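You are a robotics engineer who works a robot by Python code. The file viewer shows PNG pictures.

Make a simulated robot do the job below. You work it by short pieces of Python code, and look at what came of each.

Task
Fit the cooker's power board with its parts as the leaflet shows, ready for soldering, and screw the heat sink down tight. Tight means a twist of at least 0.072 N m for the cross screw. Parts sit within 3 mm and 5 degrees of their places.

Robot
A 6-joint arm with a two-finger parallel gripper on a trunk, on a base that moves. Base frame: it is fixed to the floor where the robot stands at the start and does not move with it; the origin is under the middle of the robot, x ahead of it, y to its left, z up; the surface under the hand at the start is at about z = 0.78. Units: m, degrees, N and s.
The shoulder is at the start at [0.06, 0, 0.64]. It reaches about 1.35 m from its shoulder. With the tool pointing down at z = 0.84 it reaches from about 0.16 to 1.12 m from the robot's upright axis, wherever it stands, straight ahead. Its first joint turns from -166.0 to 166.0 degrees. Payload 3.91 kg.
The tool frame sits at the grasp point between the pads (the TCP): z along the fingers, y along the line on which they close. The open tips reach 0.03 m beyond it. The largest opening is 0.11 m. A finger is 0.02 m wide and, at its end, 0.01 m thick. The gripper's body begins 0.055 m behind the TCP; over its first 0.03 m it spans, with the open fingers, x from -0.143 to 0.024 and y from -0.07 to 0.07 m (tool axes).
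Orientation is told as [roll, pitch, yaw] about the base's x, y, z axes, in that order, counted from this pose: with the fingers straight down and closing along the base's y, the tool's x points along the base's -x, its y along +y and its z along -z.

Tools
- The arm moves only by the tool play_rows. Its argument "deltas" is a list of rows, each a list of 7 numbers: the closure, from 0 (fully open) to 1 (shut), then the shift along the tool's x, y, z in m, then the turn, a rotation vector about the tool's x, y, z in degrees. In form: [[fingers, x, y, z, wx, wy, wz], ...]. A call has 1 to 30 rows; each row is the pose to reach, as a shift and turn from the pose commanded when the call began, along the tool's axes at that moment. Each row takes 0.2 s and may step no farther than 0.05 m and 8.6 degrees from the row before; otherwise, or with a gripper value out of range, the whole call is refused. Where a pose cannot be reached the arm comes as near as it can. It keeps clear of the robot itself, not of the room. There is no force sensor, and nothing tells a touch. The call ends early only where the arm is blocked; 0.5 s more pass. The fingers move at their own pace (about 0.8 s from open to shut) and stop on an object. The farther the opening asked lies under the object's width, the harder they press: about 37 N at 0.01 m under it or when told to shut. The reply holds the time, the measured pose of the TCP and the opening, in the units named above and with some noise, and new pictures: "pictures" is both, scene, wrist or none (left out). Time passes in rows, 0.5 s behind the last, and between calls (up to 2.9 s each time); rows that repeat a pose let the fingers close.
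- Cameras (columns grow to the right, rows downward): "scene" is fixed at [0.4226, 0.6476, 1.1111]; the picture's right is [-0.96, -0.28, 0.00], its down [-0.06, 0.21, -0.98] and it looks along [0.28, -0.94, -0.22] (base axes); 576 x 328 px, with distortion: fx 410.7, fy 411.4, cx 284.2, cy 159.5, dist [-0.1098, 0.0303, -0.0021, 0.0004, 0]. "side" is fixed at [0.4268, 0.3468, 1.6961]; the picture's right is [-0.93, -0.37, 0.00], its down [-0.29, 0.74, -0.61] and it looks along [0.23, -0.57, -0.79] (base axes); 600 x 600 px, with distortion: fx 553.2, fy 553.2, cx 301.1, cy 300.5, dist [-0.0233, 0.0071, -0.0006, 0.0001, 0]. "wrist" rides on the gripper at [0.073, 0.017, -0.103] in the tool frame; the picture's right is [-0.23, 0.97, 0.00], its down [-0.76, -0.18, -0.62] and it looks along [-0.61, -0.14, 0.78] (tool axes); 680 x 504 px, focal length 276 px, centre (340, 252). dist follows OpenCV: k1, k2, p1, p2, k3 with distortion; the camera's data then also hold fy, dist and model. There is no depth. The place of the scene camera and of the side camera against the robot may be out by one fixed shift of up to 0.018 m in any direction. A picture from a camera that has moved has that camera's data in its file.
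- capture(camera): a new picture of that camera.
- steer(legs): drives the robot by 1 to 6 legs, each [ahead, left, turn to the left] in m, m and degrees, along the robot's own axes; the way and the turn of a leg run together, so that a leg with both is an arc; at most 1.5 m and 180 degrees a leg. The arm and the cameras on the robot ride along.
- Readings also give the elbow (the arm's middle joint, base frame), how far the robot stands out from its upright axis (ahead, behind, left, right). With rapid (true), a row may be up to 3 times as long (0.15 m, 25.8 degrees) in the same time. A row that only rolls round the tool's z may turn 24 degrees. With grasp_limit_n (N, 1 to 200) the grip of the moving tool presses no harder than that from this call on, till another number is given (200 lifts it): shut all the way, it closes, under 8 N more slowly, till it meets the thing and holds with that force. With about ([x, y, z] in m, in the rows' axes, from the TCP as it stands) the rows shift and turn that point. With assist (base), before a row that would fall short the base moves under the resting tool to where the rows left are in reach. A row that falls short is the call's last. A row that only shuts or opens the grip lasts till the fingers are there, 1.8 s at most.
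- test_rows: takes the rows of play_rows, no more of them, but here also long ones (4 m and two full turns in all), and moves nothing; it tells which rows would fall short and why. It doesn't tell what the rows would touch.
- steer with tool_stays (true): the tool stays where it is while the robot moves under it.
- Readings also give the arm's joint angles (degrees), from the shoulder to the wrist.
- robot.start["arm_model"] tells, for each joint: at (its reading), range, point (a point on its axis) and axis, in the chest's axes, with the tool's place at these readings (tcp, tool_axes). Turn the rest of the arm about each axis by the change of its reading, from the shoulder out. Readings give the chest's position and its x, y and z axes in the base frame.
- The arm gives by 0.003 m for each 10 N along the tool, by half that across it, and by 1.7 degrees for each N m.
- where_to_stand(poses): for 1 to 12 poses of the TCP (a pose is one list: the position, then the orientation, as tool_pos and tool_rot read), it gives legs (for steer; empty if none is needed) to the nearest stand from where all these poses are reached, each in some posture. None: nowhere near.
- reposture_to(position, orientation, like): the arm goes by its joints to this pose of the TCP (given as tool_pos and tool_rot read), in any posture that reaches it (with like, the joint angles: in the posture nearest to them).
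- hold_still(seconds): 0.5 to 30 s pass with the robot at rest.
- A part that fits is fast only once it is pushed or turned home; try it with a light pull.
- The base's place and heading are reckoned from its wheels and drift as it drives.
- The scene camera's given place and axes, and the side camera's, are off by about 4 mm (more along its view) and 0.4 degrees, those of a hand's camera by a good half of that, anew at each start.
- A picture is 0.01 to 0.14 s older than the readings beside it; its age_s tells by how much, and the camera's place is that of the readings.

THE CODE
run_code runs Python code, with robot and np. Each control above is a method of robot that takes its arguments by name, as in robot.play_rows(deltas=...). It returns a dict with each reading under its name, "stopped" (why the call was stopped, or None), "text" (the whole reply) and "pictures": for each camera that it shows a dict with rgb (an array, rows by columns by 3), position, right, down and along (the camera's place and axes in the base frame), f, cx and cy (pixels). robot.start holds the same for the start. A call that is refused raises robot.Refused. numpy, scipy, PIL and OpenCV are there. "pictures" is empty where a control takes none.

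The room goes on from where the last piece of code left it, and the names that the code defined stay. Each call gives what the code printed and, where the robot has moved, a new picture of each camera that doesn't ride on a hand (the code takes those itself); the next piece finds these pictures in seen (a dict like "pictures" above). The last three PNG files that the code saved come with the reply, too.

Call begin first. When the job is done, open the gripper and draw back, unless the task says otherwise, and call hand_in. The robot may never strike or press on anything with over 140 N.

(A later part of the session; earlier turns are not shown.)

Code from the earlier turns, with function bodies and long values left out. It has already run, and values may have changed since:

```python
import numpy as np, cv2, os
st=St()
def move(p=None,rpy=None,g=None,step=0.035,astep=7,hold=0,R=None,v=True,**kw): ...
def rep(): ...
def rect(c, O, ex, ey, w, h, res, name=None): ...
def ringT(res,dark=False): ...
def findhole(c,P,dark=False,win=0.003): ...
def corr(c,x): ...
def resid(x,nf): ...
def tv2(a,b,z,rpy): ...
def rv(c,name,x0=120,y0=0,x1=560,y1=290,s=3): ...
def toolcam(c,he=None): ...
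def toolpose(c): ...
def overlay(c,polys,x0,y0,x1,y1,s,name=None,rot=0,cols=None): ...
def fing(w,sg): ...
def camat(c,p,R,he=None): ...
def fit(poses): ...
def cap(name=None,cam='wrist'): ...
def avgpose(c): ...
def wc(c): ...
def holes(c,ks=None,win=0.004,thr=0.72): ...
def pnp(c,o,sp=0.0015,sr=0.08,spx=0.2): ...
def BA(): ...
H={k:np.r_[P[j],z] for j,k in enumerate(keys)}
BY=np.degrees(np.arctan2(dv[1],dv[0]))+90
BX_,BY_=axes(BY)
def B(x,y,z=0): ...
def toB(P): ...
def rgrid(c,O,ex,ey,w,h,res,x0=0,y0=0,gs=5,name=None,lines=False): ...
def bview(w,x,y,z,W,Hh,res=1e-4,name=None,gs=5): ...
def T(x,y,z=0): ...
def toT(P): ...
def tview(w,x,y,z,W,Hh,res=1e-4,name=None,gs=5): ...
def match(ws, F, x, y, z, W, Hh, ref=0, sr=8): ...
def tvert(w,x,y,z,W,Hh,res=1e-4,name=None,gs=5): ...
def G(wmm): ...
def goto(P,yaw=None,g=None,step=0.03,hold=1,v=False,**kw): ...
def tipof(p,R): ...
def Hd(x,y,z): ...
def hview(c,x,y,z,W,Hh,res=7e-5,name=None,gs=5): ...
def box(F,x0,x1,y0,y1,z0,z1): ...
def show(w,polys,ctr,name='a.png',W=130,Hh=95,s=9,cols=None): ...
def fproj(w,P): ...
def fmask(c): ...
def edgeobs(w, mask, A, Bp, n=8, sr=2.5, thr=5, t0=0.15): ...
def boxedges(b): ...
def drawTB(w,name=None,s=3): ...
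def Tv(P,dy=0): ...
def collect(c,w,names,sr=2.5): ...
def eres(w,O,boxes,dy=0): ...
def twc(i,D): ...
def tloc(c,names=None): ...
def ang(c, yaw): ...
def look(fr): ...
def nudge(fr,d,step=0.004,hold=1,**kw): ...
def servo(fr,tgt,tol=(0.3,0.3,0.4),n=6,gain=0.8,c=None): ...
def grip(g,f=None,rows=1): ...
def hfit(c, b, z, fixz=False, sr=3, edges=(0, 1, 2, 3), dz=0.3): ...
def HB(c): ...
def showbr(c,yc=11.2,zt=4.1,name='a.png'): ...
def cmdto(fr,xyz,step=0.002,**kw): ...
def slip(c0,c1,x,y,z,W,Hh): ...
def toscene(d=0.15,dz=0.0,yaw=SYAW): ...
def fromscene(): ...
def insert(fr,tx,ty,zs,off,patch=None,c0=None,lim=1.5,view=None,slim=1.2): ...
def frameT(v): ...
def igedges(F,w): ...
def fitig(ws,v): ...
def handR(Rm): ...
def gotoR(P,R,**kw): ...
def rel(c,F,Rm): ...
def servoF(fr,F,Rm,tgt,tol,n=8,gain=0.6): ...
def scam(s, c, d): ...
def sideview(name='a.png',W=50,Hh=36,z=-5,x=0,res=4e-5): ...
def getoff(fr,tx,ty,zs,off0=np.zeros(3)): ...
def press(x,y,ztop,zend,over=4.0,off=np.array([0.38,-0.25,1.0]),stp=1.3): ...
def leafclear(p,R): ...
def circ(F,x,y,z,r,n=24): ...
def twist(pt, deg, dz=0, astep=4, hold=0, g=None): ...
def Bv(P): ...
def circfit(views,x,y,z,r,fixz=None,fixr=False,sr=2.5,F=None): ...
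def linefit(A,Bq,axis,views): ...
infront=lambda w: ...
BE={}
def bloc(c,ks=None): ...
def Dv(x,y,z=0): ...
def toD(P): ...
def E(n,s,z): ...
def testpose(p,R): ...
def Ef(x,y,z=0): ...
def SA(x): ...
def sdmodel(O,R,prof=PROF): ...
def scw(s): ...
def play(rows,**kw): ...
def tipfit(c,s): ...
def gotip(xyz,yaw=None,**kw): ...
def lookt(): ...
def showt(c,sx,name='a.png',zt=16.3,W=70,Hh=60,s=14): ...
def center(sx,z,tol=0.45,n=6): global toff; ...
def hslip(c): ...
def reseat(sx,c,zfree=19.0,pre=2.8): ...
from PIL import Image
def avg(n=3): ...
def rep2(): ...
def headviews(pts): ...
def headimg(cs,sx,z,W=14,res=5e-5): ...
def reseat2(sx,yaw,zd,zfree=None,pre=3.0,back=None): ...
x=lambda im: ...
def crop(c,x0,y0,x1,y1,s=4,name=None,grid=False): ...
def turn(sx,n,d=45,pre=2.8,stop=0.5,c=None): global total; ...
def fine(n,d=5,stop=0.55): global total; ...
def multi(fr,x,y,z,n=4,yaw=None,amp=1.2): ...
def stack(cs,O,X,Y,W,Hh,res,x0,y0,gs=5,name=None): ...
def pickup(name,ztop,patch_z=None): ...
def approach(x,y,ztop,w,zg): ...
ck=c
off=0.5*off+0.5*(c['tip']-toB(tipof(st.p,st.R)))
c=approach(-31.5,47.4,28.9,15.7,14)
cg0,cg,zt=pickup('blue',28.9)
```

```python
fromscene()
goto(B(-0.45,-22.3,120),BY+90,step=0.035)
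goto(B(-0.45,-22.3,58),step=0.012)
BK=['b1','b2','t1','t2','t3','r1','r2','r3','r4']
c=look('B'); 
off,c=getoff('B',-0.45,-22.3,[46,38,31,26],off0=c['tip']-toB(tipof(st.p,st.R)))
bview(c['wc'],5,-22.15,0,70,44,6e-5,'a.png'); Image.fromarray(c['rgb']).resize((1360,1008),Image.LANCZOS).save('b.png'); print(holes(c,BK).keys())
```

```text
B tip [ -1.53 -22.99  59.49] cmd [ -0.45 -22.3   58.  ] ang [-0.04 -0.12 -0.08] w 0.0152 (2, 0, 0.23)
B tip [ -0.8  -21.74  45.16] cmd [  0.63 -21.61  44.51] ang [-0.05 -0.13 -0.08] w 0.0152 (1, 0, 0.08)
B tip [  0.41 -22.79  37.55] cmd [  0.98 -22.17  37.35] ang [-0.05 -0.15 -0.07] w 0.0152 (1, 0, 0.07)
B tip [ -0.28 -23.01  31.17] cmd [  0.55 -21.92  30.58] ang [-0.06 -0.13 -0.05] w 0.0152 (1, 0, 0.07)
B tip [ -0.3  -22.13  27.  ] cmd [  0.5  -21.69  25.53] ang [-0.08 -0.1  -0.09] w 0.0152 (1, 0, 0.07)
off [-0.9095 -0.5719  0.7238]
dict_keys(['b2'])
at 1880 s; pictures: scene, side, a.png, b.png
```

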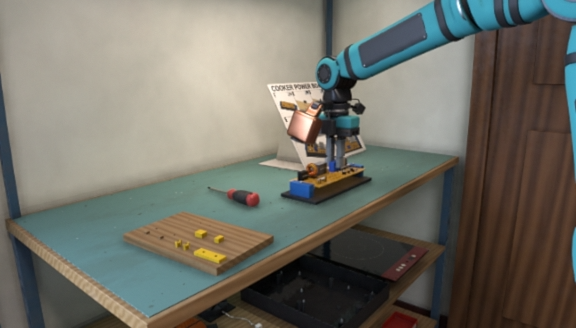

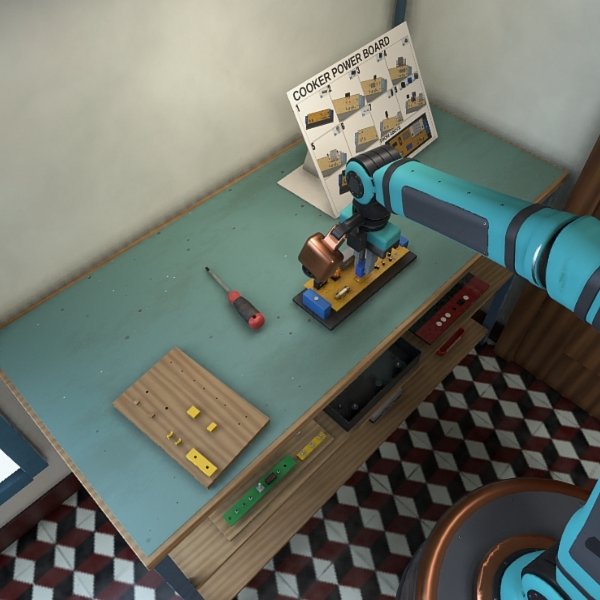

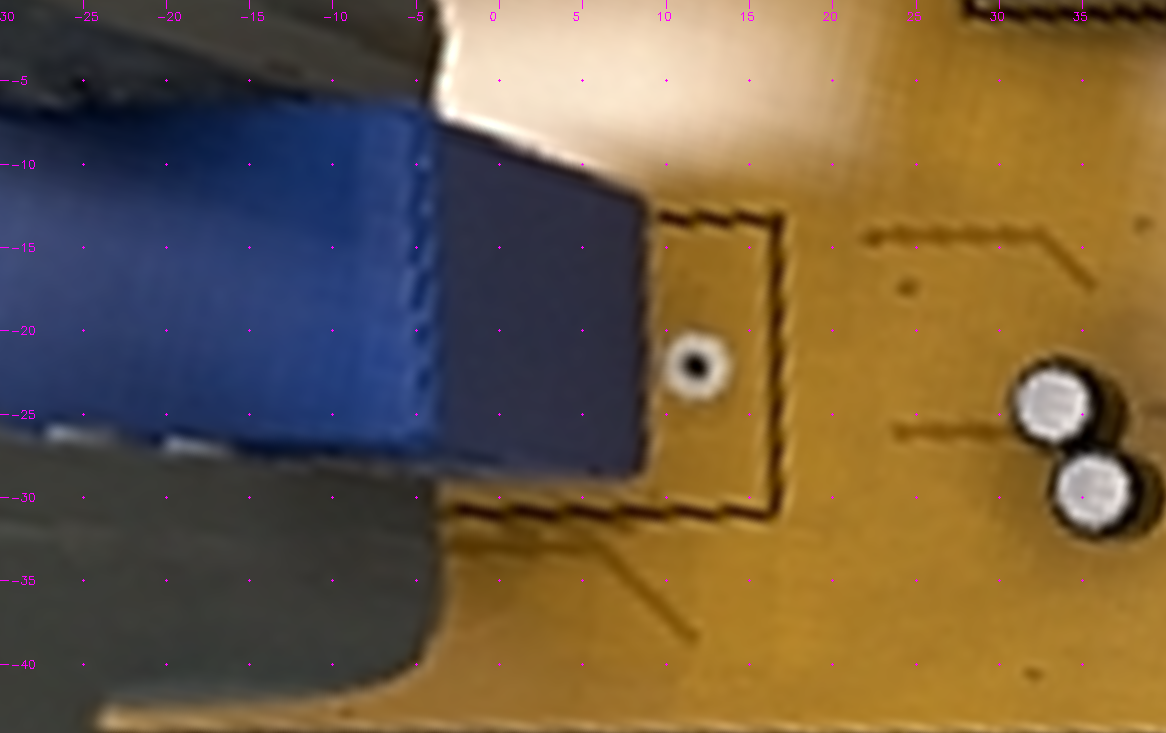

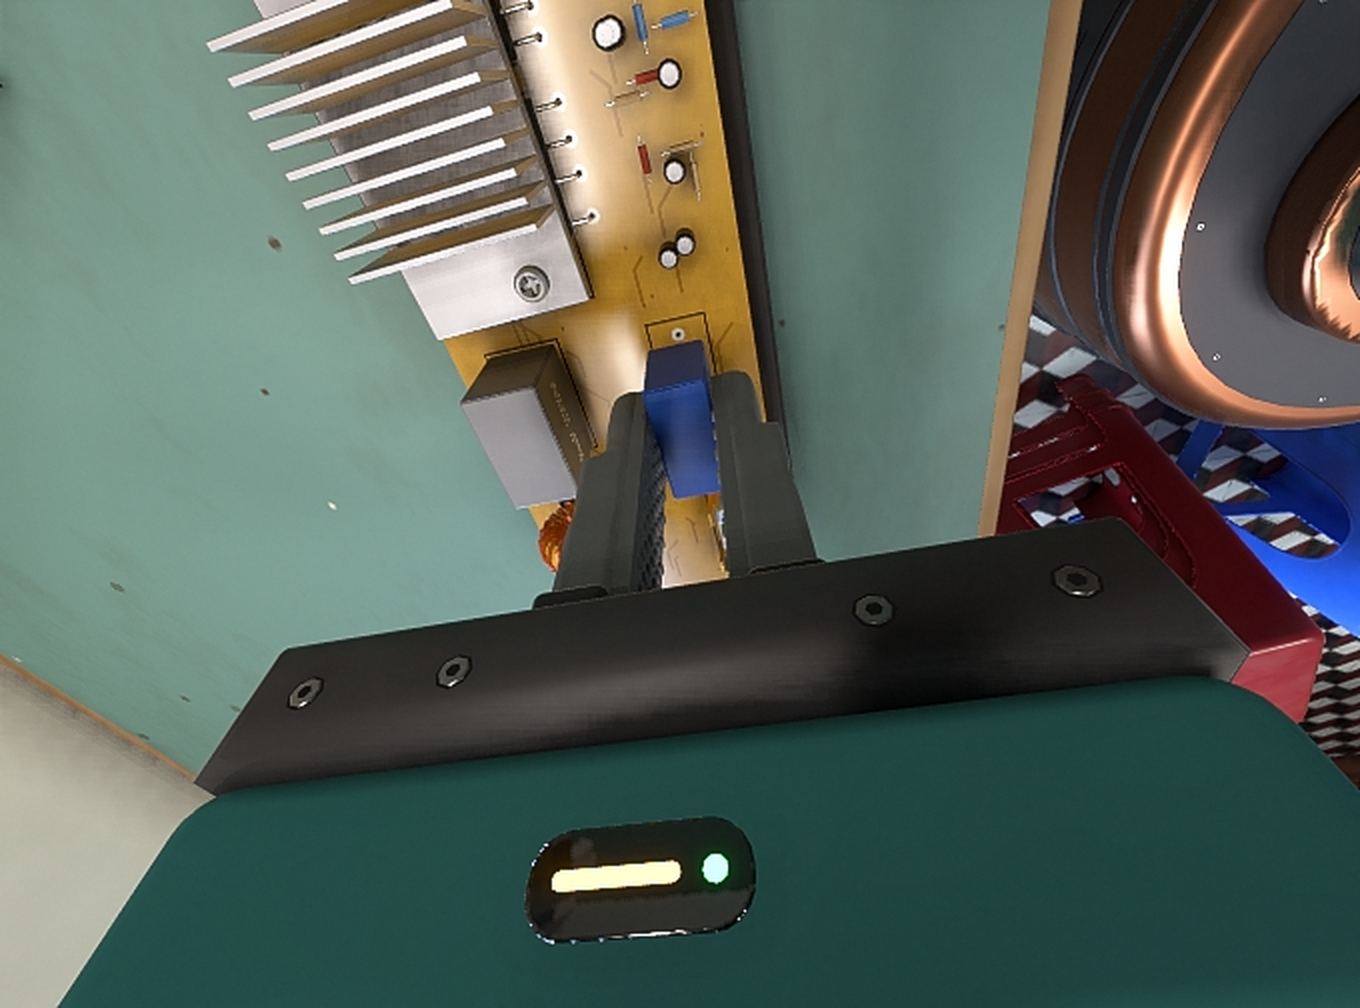

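```python
ck=c; refcam=c['wc']
LM={'o1':(16.6,-31,0,7,7),'o2':(16.8,-13.2,0,7,7),'e1':(36.5,-27.5,9,12,14),'sc':(37.6,11.8,13,11,11),'e2':(55,-28,9,9,9),'e3':(76,-29,9,9,9)}
for k,v in LM.items(): H[k]=B(*v[:3])
_holes0=holes
def holes(c,ks):
    o=_holes0(c,[k for k in ks if k not in LM]); w=camat(c,*avgpose(c)); res=1e-4
    for k in ks:
        if k in LM:
            x,y,z,W,Hh=LM[k]; a=rect(refcam,B(x,y,z),BX_,BY_,W*1e-3,Hh*1e-3,res); b=rect(w,B(x,y,z),BX_,BY_,(W+7)*1e-3,(Hh+7)*1e-3,res)
            _,s,_,(u,v)=cv2.minMaxLoc(cv2.matchTemplate(b,a,cv2.TM_CCOEFF_NORMED))
            dx=(u+a.shape[1]/2-b.shape[1]/2)*res*1e3; dy=-(v+a.shape[0]/2-b.shape[0]/2)*res*1e3
            if s>0.75: o[k]=fproj(w,B(x+dx,y+dy,z)[None])[0]
    return o
BK=list(LM)
Image.fromarray(np.hstack([cv2.resize(rect(refcam,B(*v[:3]),BX_,BY_,v[3]*1e-3,v[4]*1e-3,5e-5),(200,200)) for v in LM.values()])).save('b.png')
c=look('B')
c=servo('B',[-0.45,-22.3,20.5],tol=(0.3,0.3,0.7),n=6,c=c); off=0.5*off+0.5*(c['tip']-toB(tipof(st.p,st.R))); print(off)
bview(c['wc'],10,-22.15,0,36,30,5e-5,'a.png');
```

```text
B tip [ -0.29 -22.13  27.  ] cmd [  0.5  -21.69  25.53] ang [-0.07 -0.1  -0.08] w 0.0152 (7, 0, 0.14)
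B tip [ -0.3  -21.95  19.9 ] cmd [  0.37 -21.82  19.02] ang [-0.02 -0.1  -0.06] w 0.0152 (6, 0, 0.41)
B tip [ -1.01 -22.46  20.12] cmd [  0.25 -22.1   19.5 ] ang [-0.06 -0.15 -0.07] w 0.0152 (6, 0, 0.23)
B tip [  0.04 -22.06  20.36] cmd [  0.7  -21.97  19.81] ang [-0.06 -0.12 -0.07] w 0.0152 (6, 0, 0.23)
B tip [ -0.97 -22.27  20.1 ] cmd [  0.3  -22.16  19.92] ang [-0.05 -0.1  -0.08] w 0.0152 (6, 0, 0.34)
B tip [ -0.68 -22.54  20.4 ] cmd [  0.72 -22.19  20.24] ang [-0.04 -0.09 -0.04] w 0.0152 (6, 0, 0.23)
[-1.1539 -0.4605  0.4417]
at 1887 s; pictures: scene, side, b.png, a.png
```

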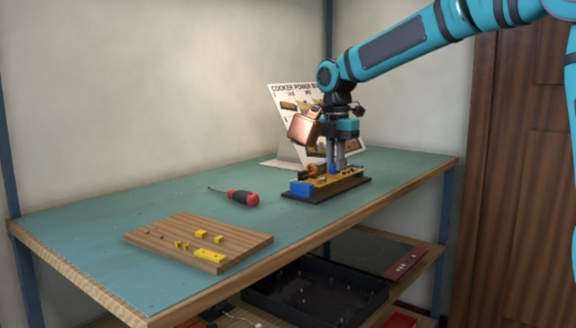

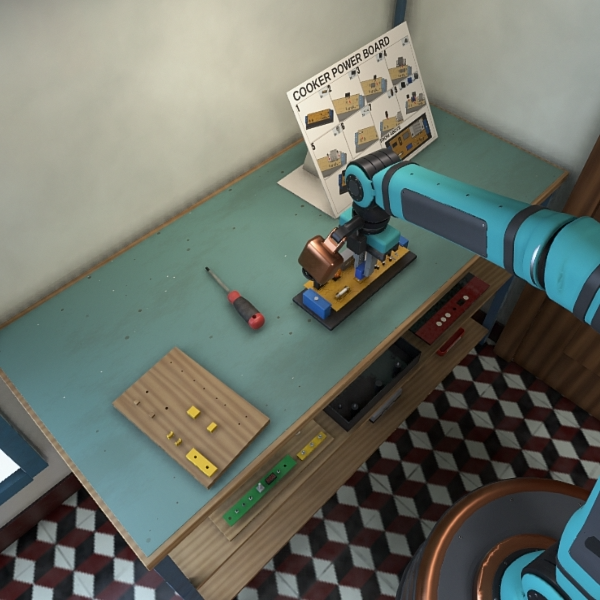

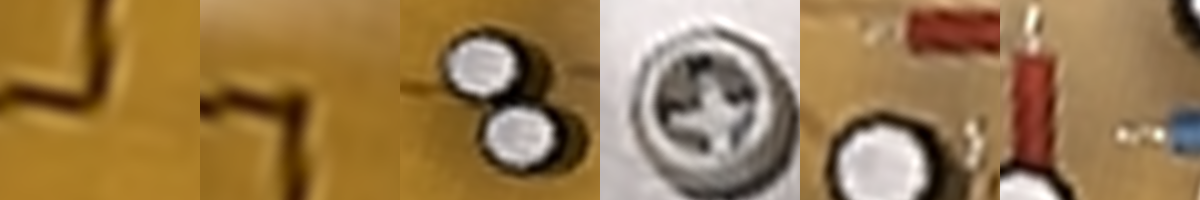

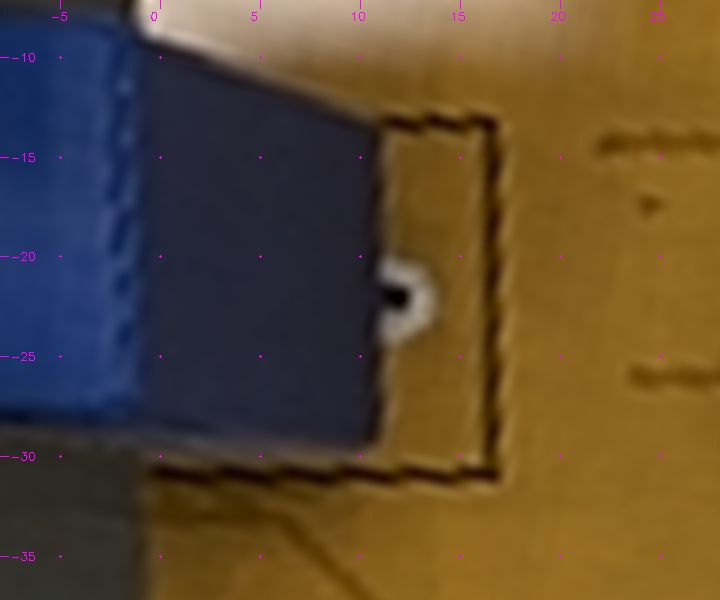

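```python
BK=['o1','e1','sc','e2','e3']
c=insert('B',-0.35,-22.25,[18.0,16.5,15.0],off,patch=(0,-18,14,14,14),c0=ck,lim=2.2,slim=0.8,view=(10,-22.15,0,30,26,9e-5))
```

```text
B tip [ -0.73 -22.34  18.76] cmd [  0.8  -21.79  17.56] ang [-0.   -0.14 -0.09] w 0.0152 (5, 0, 0.1)
   slip [1.18 2.28 0.82]
blocked
at 1889 s; pictures: scene, side, a.png
```

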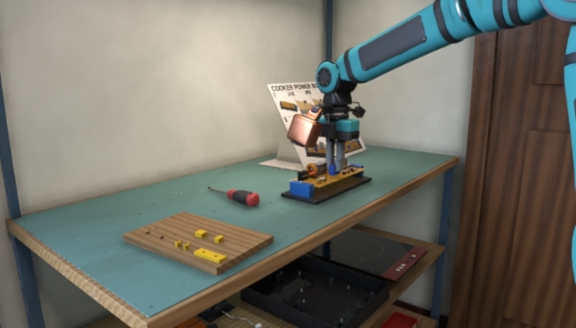

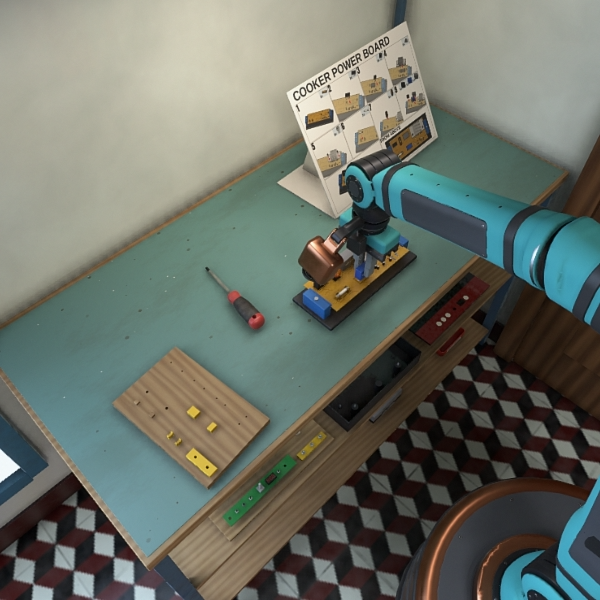

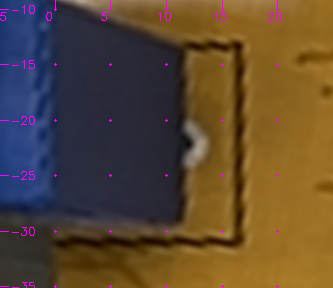

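```python
c=look('B')
Image.fromarray(np.hstack([hview(q,0,-5,14,30,56,8e-5) for q in (cg,ck,c)])).save('a.png')
print(slip(ck,c,0,-10,14,12,18),slip(ck,c,2,14,14,12,10))
```

```text
B tip [ -0.7  -22.29  18.68] cmd [  0.8  -21.79  18.02] ang [-0.01 -0.14 -0.1 ] w 0.0152 (5, 0, 0.28)
[ 0.05 -0.    0.99] [ 0.   -0.05  0.96]
at 1889 s; pictures: scene, side, a.png
```

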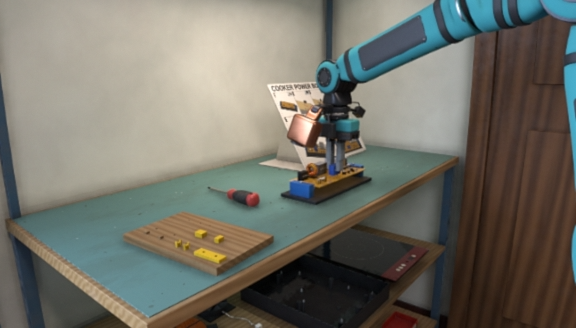

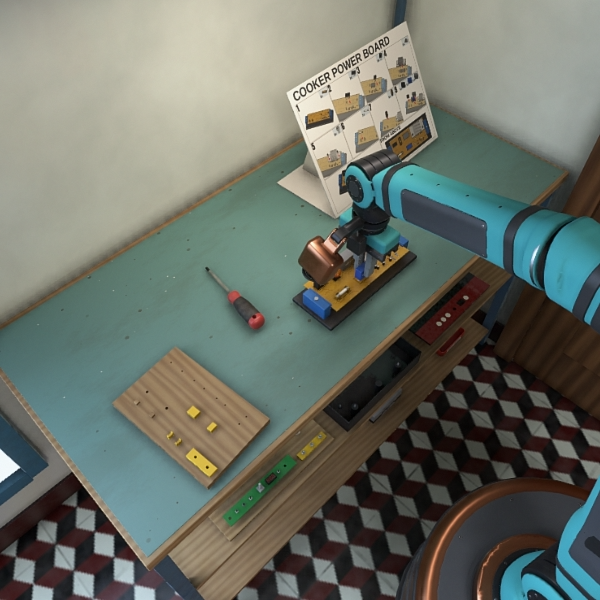

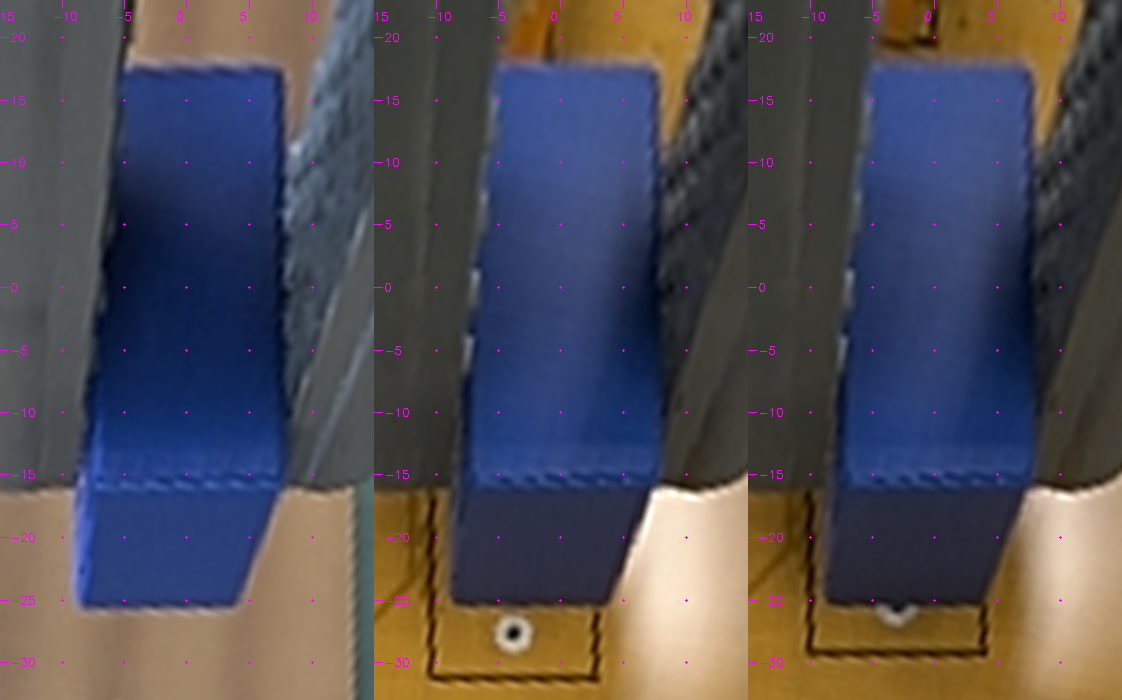

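```python
c=insert('B',-0.3,-22.25,[17.0,15.5,14.0],off,patch=(0,-10,14,12,18),c0=ck,lim=2.6,slim=0.8,view=(10,-22.15,0,30,26,9e-5))
if c['tip'][2]<16.6:
    c=insert('B',-0.3,-22.25,[12.6,11.2,9.9,8.6,7.4,6.4],off,patch=(0,-10,14,12,18),c0=ck,lim=4.8,slim=1.5,view=(10,-22.15,0,30,26,1.1e-4))
```

```text
B tip [ -0.52 -22.35  18.33] cmd [  0.85 -21.79  16.56] ang [-0.   -0.19 -0.1 ] w 0.0152 (5, 0, 0.11)
   slip [ 0.05 -0.    0.99]
B tip [ -0.14 -22.3   17.04] cmd [  0.85 -21.79  15.06] ang [-0.02 -0.18 -0.15] w 0.0152 (5, 0, 0.35)
   slip [ 0.05 -0.    0.99]
B tip [  0.04 -22.32  15.94] cmd [  0.85 -21.79  13.56] ang [-0.   -0.18 -0.14] w 0.0152 (5, 0, 0.29)
   slip [ 0.05 -0.    0.99]
B tip [  0.   -22.27  14.85] cmd [  0.85 -21.79  12.16] ang [-0.13  0.06 -0.15] w 0.0152 (4, 0, 0.26)
   slip [ 0.1  -0.    0.98]
B tip [ -0.52 -22.26  12.89] cmd [  0.85 -21.79  10.76] ang [-0.16  0.   -0.16] w 0.0152 (4, 0, 0.29)
   slip [ 0.1  -0.    0.97]
B tip [ -0.42 -22.3   12.2 ] cmd [  0.85 -21.79   9.46] ang [-0.02 -0.08 -0.15] w 0.0152 (4, 0, 0.25)
   slip [ 0.05 -0.    0.97]
B tip [ -0.43 -22.2   11.5 ] cmd [  0.85 -21.79   8.16] ang [-0.1   0.08 -0.16] w 0.0152 (4, 0, 0.45)
   slip [ 0.1  -0.    0.97]
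B tip [ -0.42 -22.23  11.39] cmd [  0.85 -21.79   6.96] ang [-0.07 -0.05 -0.13] w 0.0152 (4, 0, 0.16)
   slip [ 0.1  -0.    0.97]
B tip [ -0.44 -22.24  11.4 ] cmd [  0.85 -21.79   5.96] ang [-0.04 -0.05 -0.13] w 0.0152 (4, 0, 0.24)
   slip [ 0.1  -0.    0.97]
blocked
at 1899 s; pictures: scene, side, a.png
```

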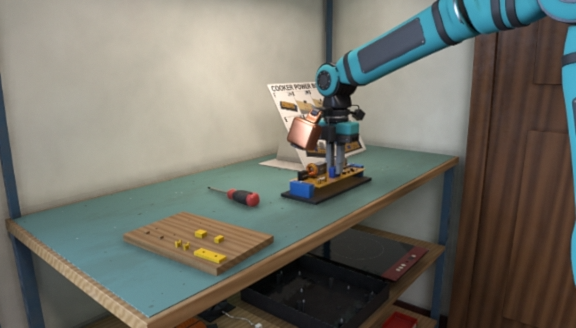

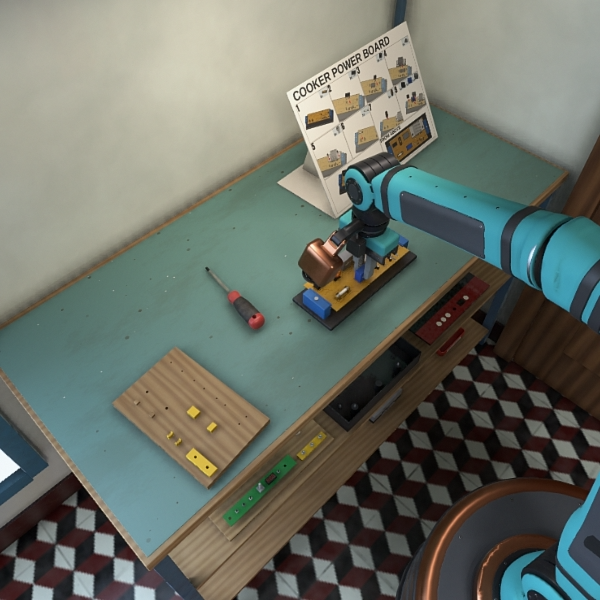

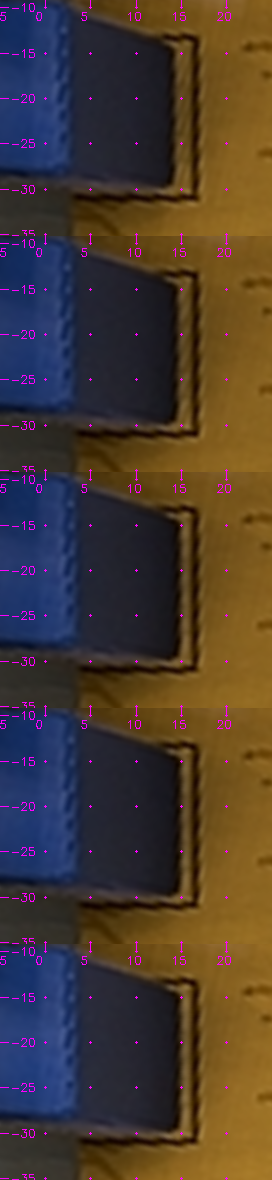

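```python
move(g=G(24),hold=3); nudge('B',[0,0,12],step=0.004); nudge('B',[0,0,30],step=0.008)
goto(B(0,-22,90),step=0.02)
holes=_holes0; BK=['t1','t2','t3','r1','r2','r3','r4']
BE['frontL']=(np.array([-95,-44.17,0.]),np.array([20,-44.17,0.])); st.edges=['knob','front','frontL','rightF']
goto(B(20,-30,75),BY,g=G(108),step=0.025,hold=3); c=look('B'); cF=c
Image.fromarray(c['rgb'][::-1,::-1]).resize((1360,1008),Image.LANCZOS).save('a.png')
goto(B(20,30,90),step=0.02,hold=2); c=look('B'); cT=c
Image.fromarray(c['rgb'][::-1,::-1]).resize((1360,1008),Image.LANCZOS).save('b.png')
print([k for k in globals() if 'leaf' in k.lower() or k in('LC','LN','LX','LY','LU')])
```

```text
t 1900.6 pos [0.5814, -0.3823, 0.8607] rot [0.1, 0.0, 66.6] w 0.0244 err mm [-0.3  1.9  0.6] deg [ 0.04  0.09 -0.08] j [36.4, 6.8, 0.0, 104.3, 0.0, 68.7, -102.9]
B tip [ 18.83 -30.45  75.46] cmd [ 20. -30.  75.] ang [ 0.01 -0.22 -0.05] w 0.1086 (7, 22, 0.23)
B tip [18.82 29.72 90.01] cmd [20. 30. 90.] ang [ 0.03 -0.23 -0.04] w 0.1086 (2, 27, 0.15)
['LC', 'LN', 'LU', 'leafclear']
at 1910 s; pictures: scene, side, a.png, b.png
```

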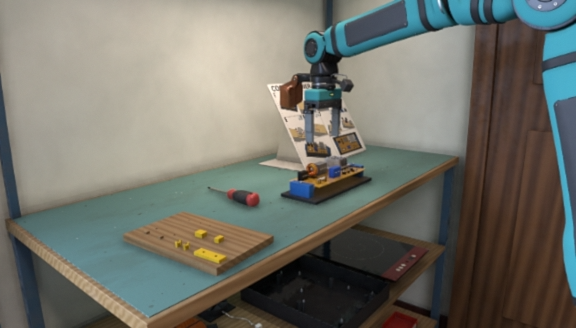

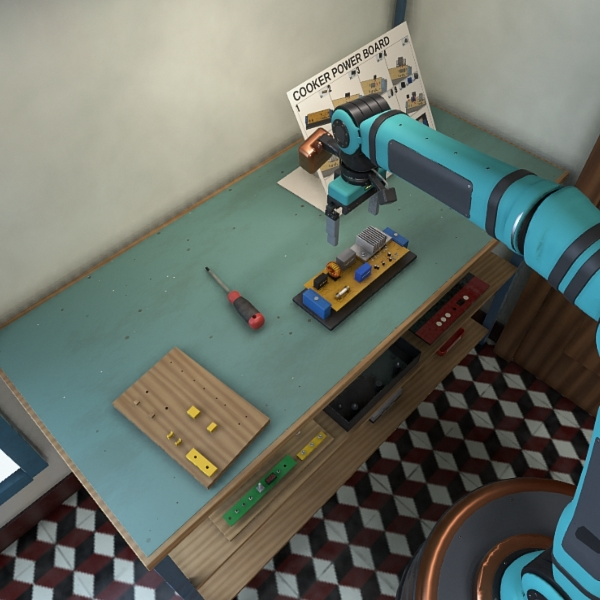

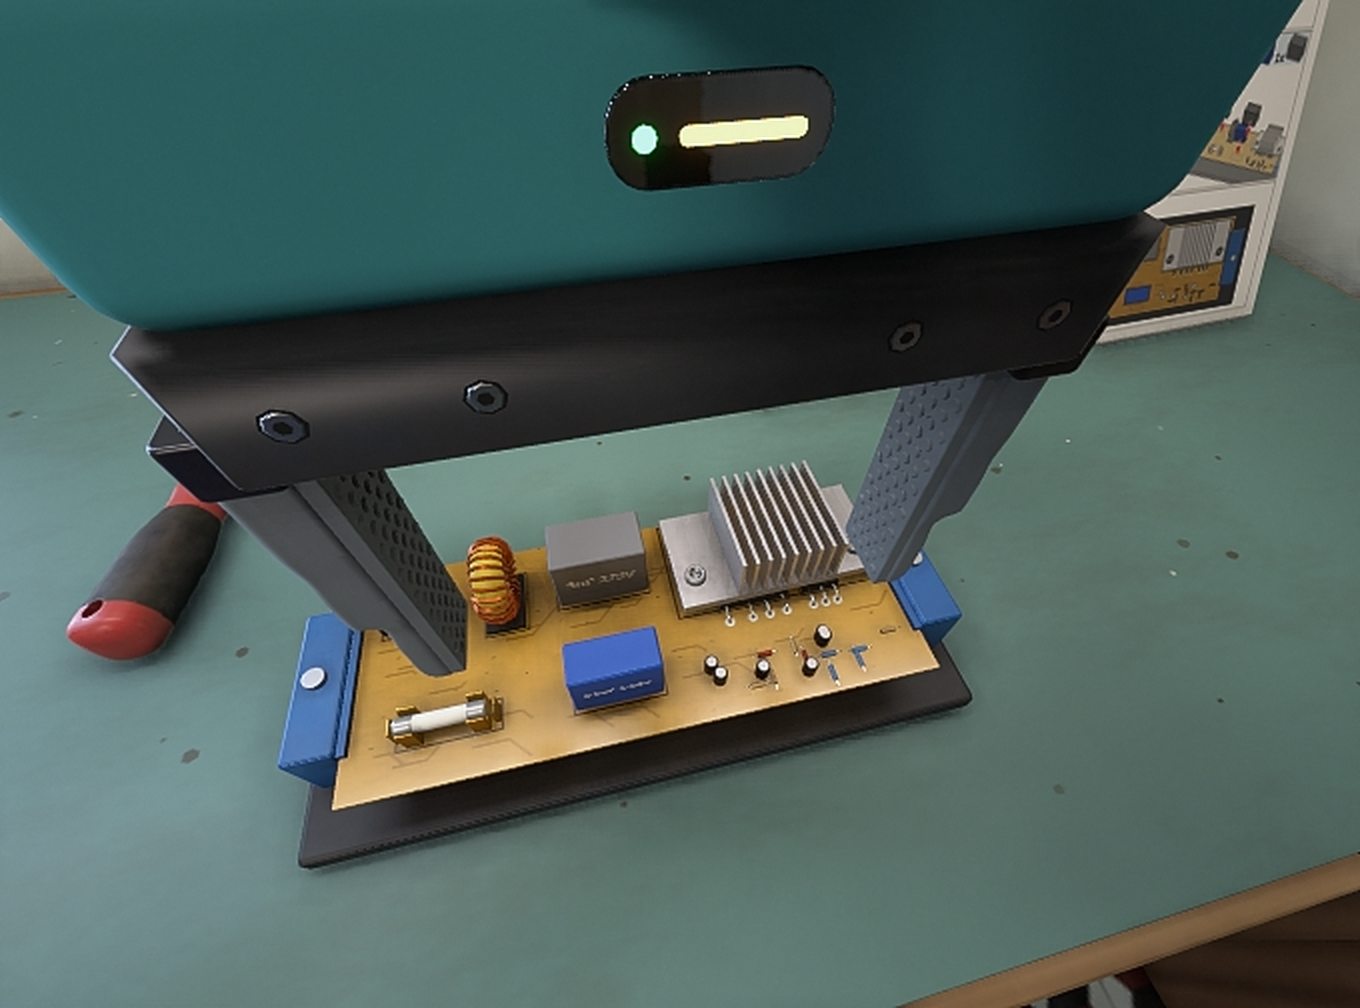

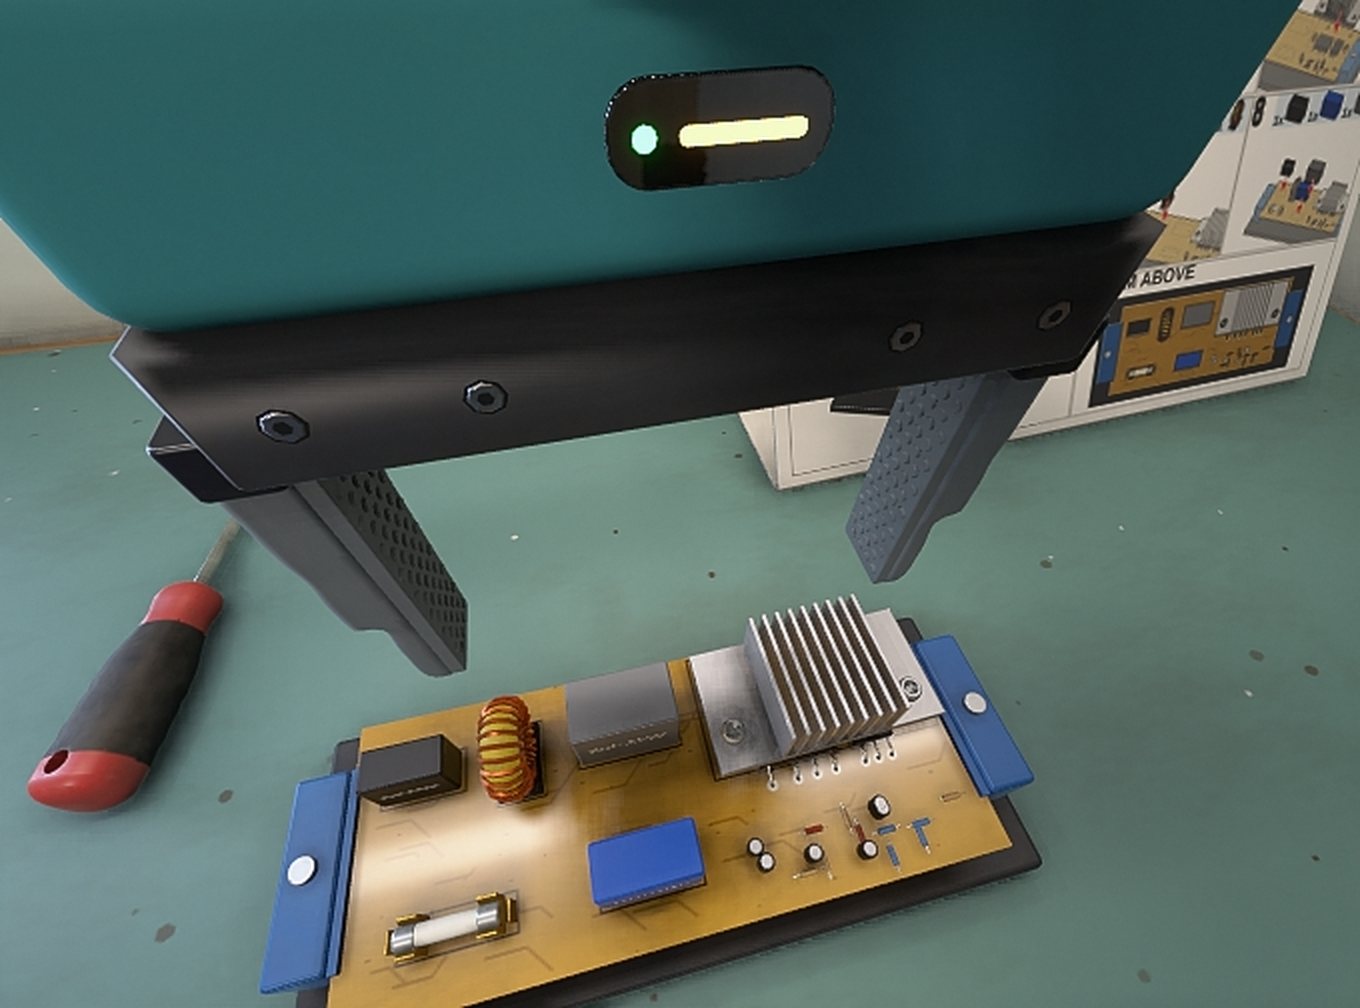

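```python
def drawrect(im,x0,y0,x1,y1,cx,cy,res,col=(0,255,0)):
    h,w=im.shape[:2]; f=lambda x,y:(int(round(w/2+(x-cx)*1e-3/res)),int(round(h/2-(y-cy)*1e-3/res)))
    cv2.rectangle(im,f(x0,y0),f(x1,y1),col,1); return im
goto(B(85,25,75),step=0.02,hold=2); cH=look('B')
a=np.ascontiguousarray(bview(cH['wc'],73.5,20,9,116,70,9e-5)); drawrect(a,28.6,-0.3,118.4,46.3,73.5,20,9e-5)
Image.fromarray(a).save('a.png')
goto(B(-35,-10,70),step=0.02,hold=2); cL=look('B')
b=np.ascontiguousarray(bview(cL['wc'],-38,5,0,128,90,1e-4))
for (x,y,w_,d_) in [(-77.15,23.75,27.6,13.6),(-42.16,21.75,15.7,25.8),(-1.26,25.74,37.5,21.7),(-1.25,-22.15,33.3,15.7)]:
    drawrect(b,x-w_/2,y-d_/2,x+w_/2,y+d_/2,-38,5,1e-4)
Image.fromarray(b).save('b.png')
```

```text
B tip [84.21 23.91 75.84] cmd [85. 25. 75.] ang [-0.01 -0.12 -0.03] w 0.1086 (7, 23, 0.12)
B tip [-35.46  -9.85  70.63] cmd [-35. -10.  70.] ang [ 0.01 -0.12 -0.06] w 0.1086 (6, 31, 0.22)
at 1914 s; pictures: scene, side, a.png, b.png
```

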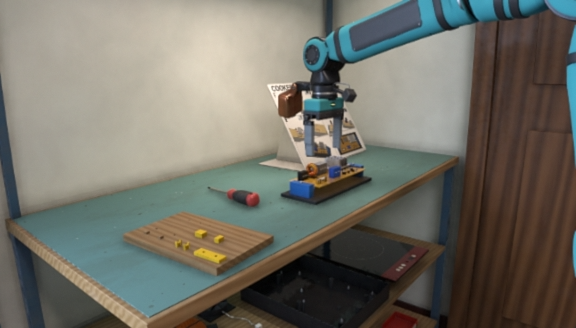

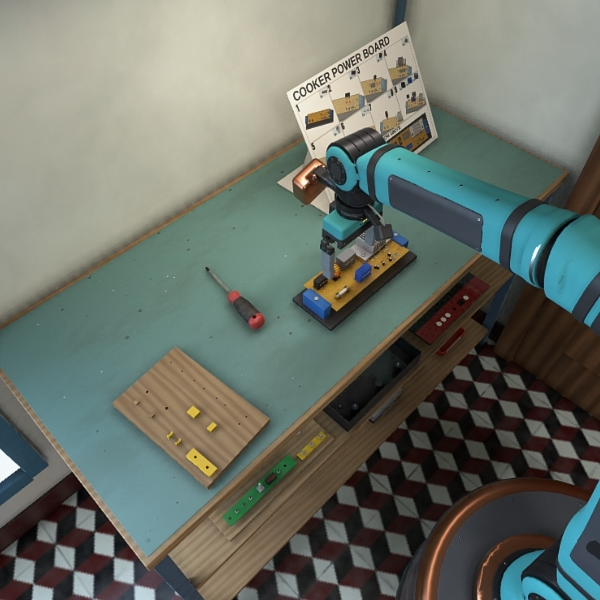

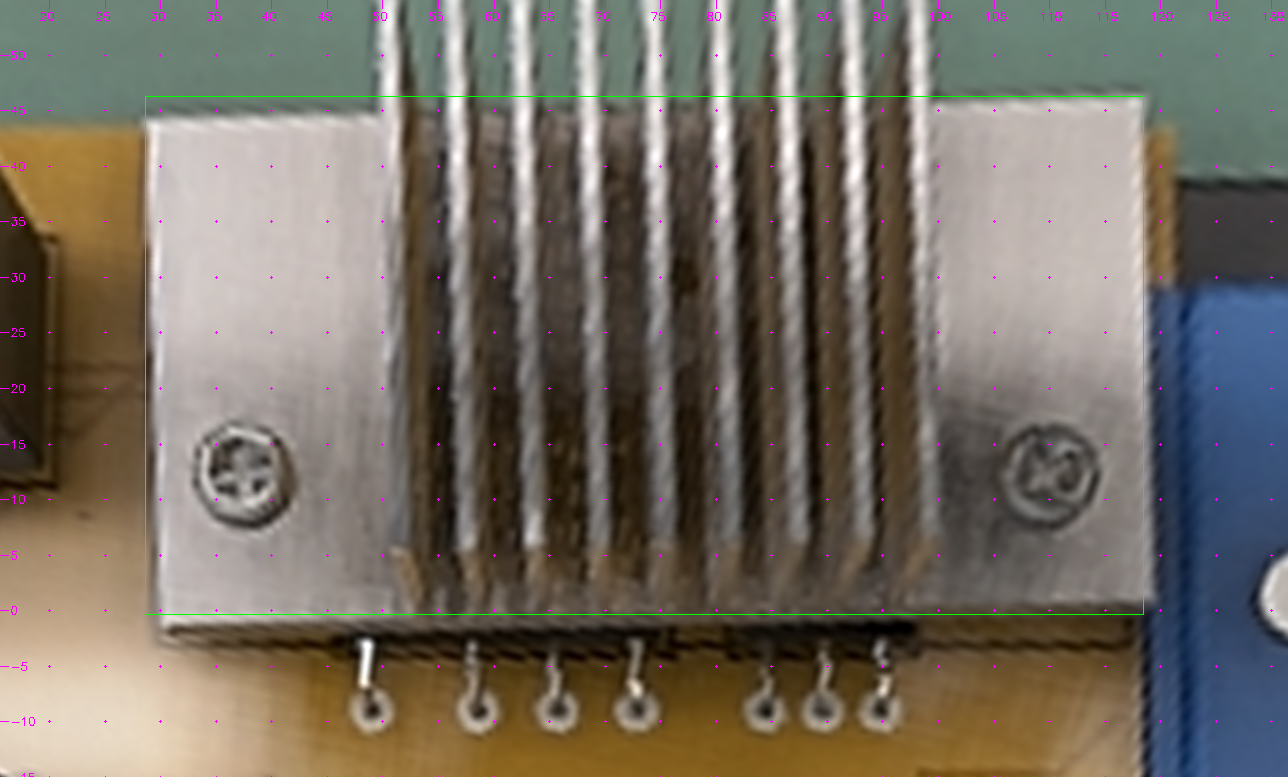

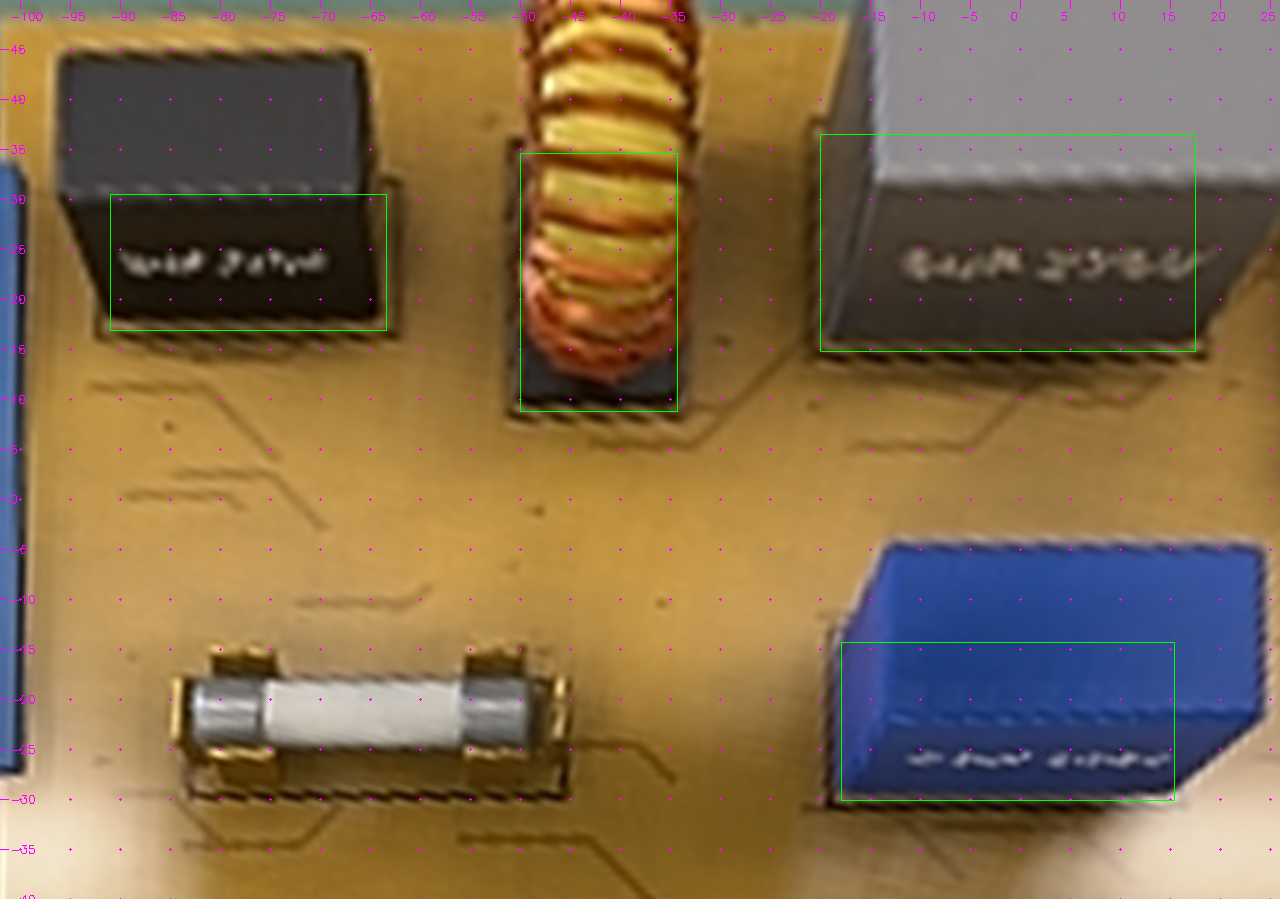

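```python
st.edges=['frontL']; BK=['r1']
off=np.array([-1.2,-0.9,0.2])
goto(B(-77.15,23.75,75),BY+90,g=1.0,step=0.02,hold=3)
cmdto('B',np.array([-77.15,23.75,34])-off,step=0.008); c0=cap(); Image.fromarray(c0['rgb']).save('c.png')
def zrel():
    c=cap(); return c, round(toB(tipof(*( (c['tp']+toolpose(c)[0])/2, st.R)))[2],2), round(toB(tipof(st.p,st.R))[2],2)
print(zrel()[1:])
for z in (26,23.5,22,20.6,19.2,18):
    cmdto('B',np.array([-77.15,23.75,z])-off); c,zm,zc=zrel(); print(z,zm,zc)
cmdto('B',np.array([-77.15,23.75,30])-off,step=0.003); goto(B(-77.15,23.75,75),step=0.015)
st.edges=['knob','front','frontL','rightF']; BK=['t1','t2','t3','r1','r2','r3','r4']
goto(B(-35,-10,70),BY,g=G(108),step=0.02,hold=4); cL2=look('B')
Image.fromarray(np.vstack([bview(q['wc'],-50,26,0,100,44,8e-5) for q in (cL,cL2)])).save('b.png')
```

```text
(np.float64(34.45), np.float64(33.8))
26 25.96 25.8
23.5 23.07 23.3
22 22.9 21.8
20.6 22.85 20.4
19.2 23.18 19.0
18 23.14 17.8
B tip [-36.84 -10.22  70.24] cmd [-35. -10.  70.] ang [-0.08 -0.12  0.1 ] w 0.1077 (4, 31, 0.2)
at 1934 s; pictures: scene, side, c.png, b.png
```

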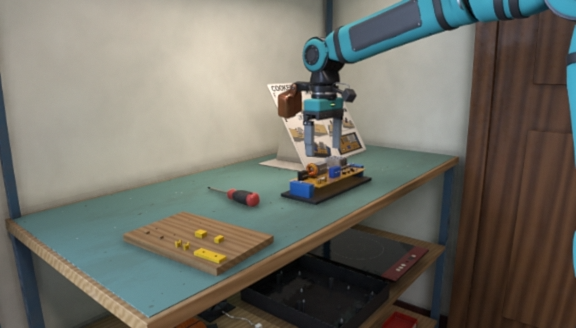

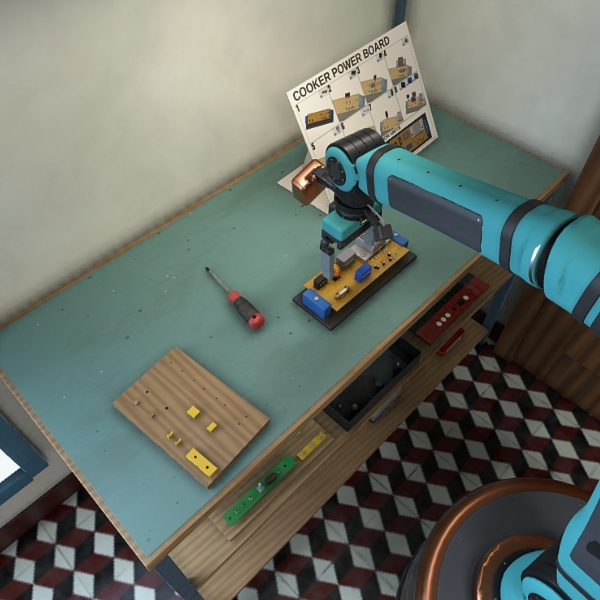

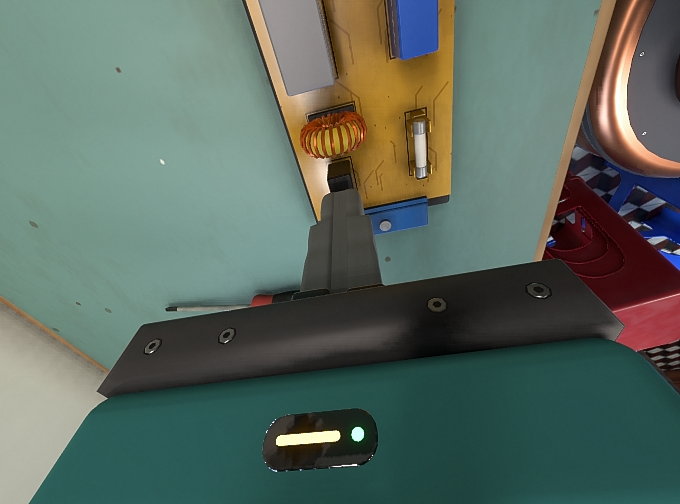

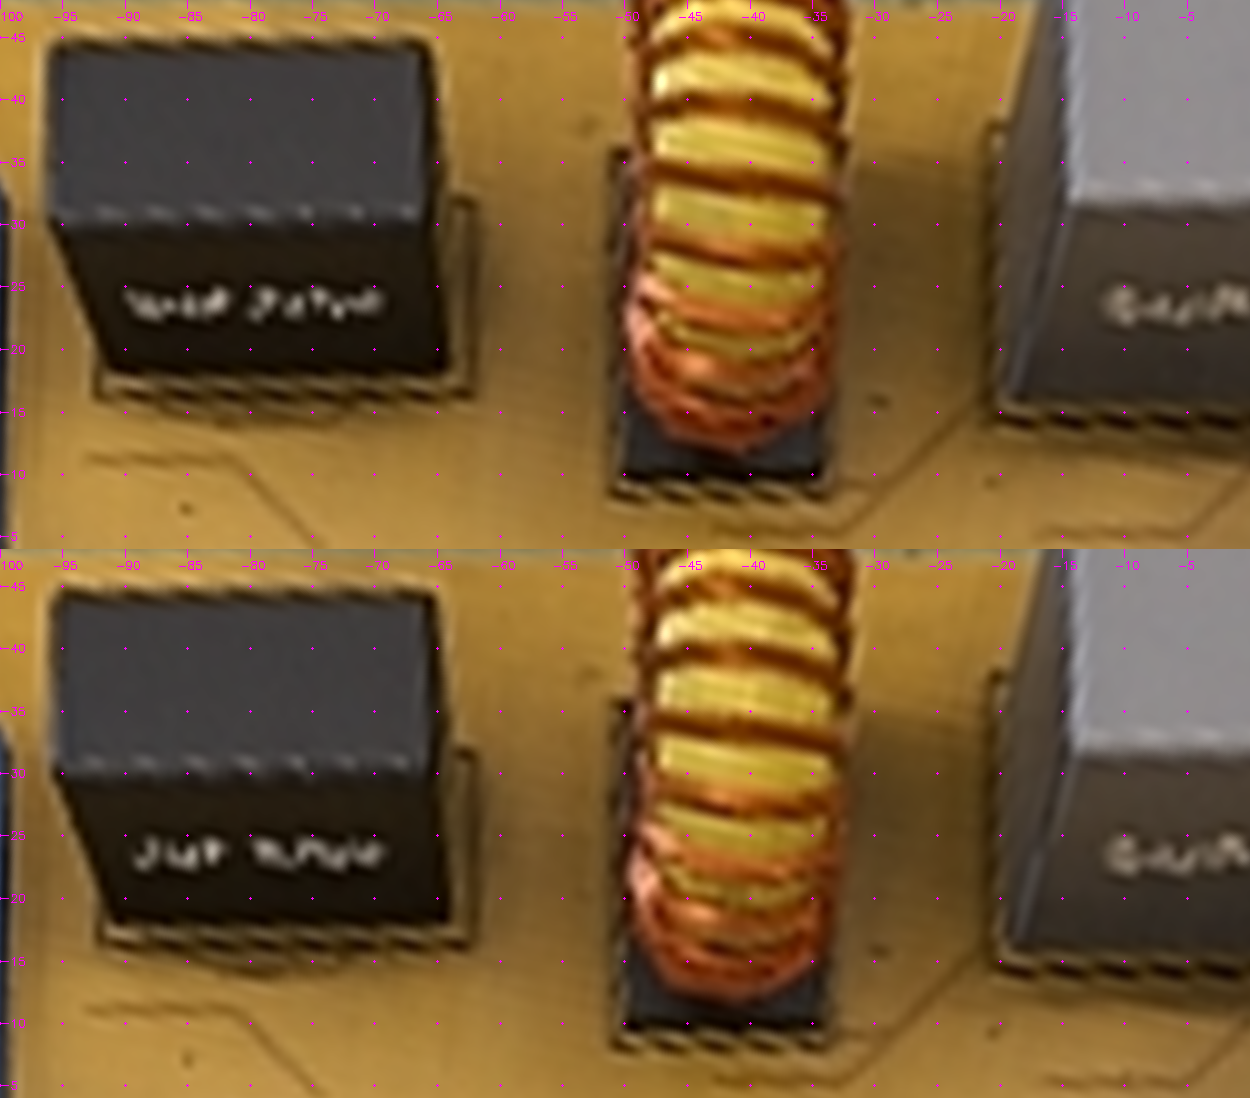

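```python
goto(B(-35,-10,160),g=0.0,step=0.03)
move([0.50,-0.05,1.12],[0,0,0],g=0.0,step=0.035,hold=2)
robot.hold_still(seconds=2)
s=robot.capture(camera='side')['pictures']['side']; s2=robot.capture(camera='scene')['pictures']['scene']
a=np.hstack([robot.start['pictures']['scene']['rgb'],s2['rgb']])
Image.fromarray(a).resize((1728,492),Image.LANCZOS).save('a.png')
Image.fromarray(s['rgb'][180:500,100:440]).resize((1020,960),Image.LANCZOS).save('b.png')
```

```text
t 1939.1 pos [0.5003, -0.047, 1.1207] rot [-0.3, 0.1, -0.4] w 0.1077 err mm [0.3 3.  0.7] deg [-0.3  0.1 -0.4] j [5.9, -14.0, 0.0, 98.3, -0.3, 95.6, -5.6]
at 1941 s; pictures: scene, side, a.png, b.png
```

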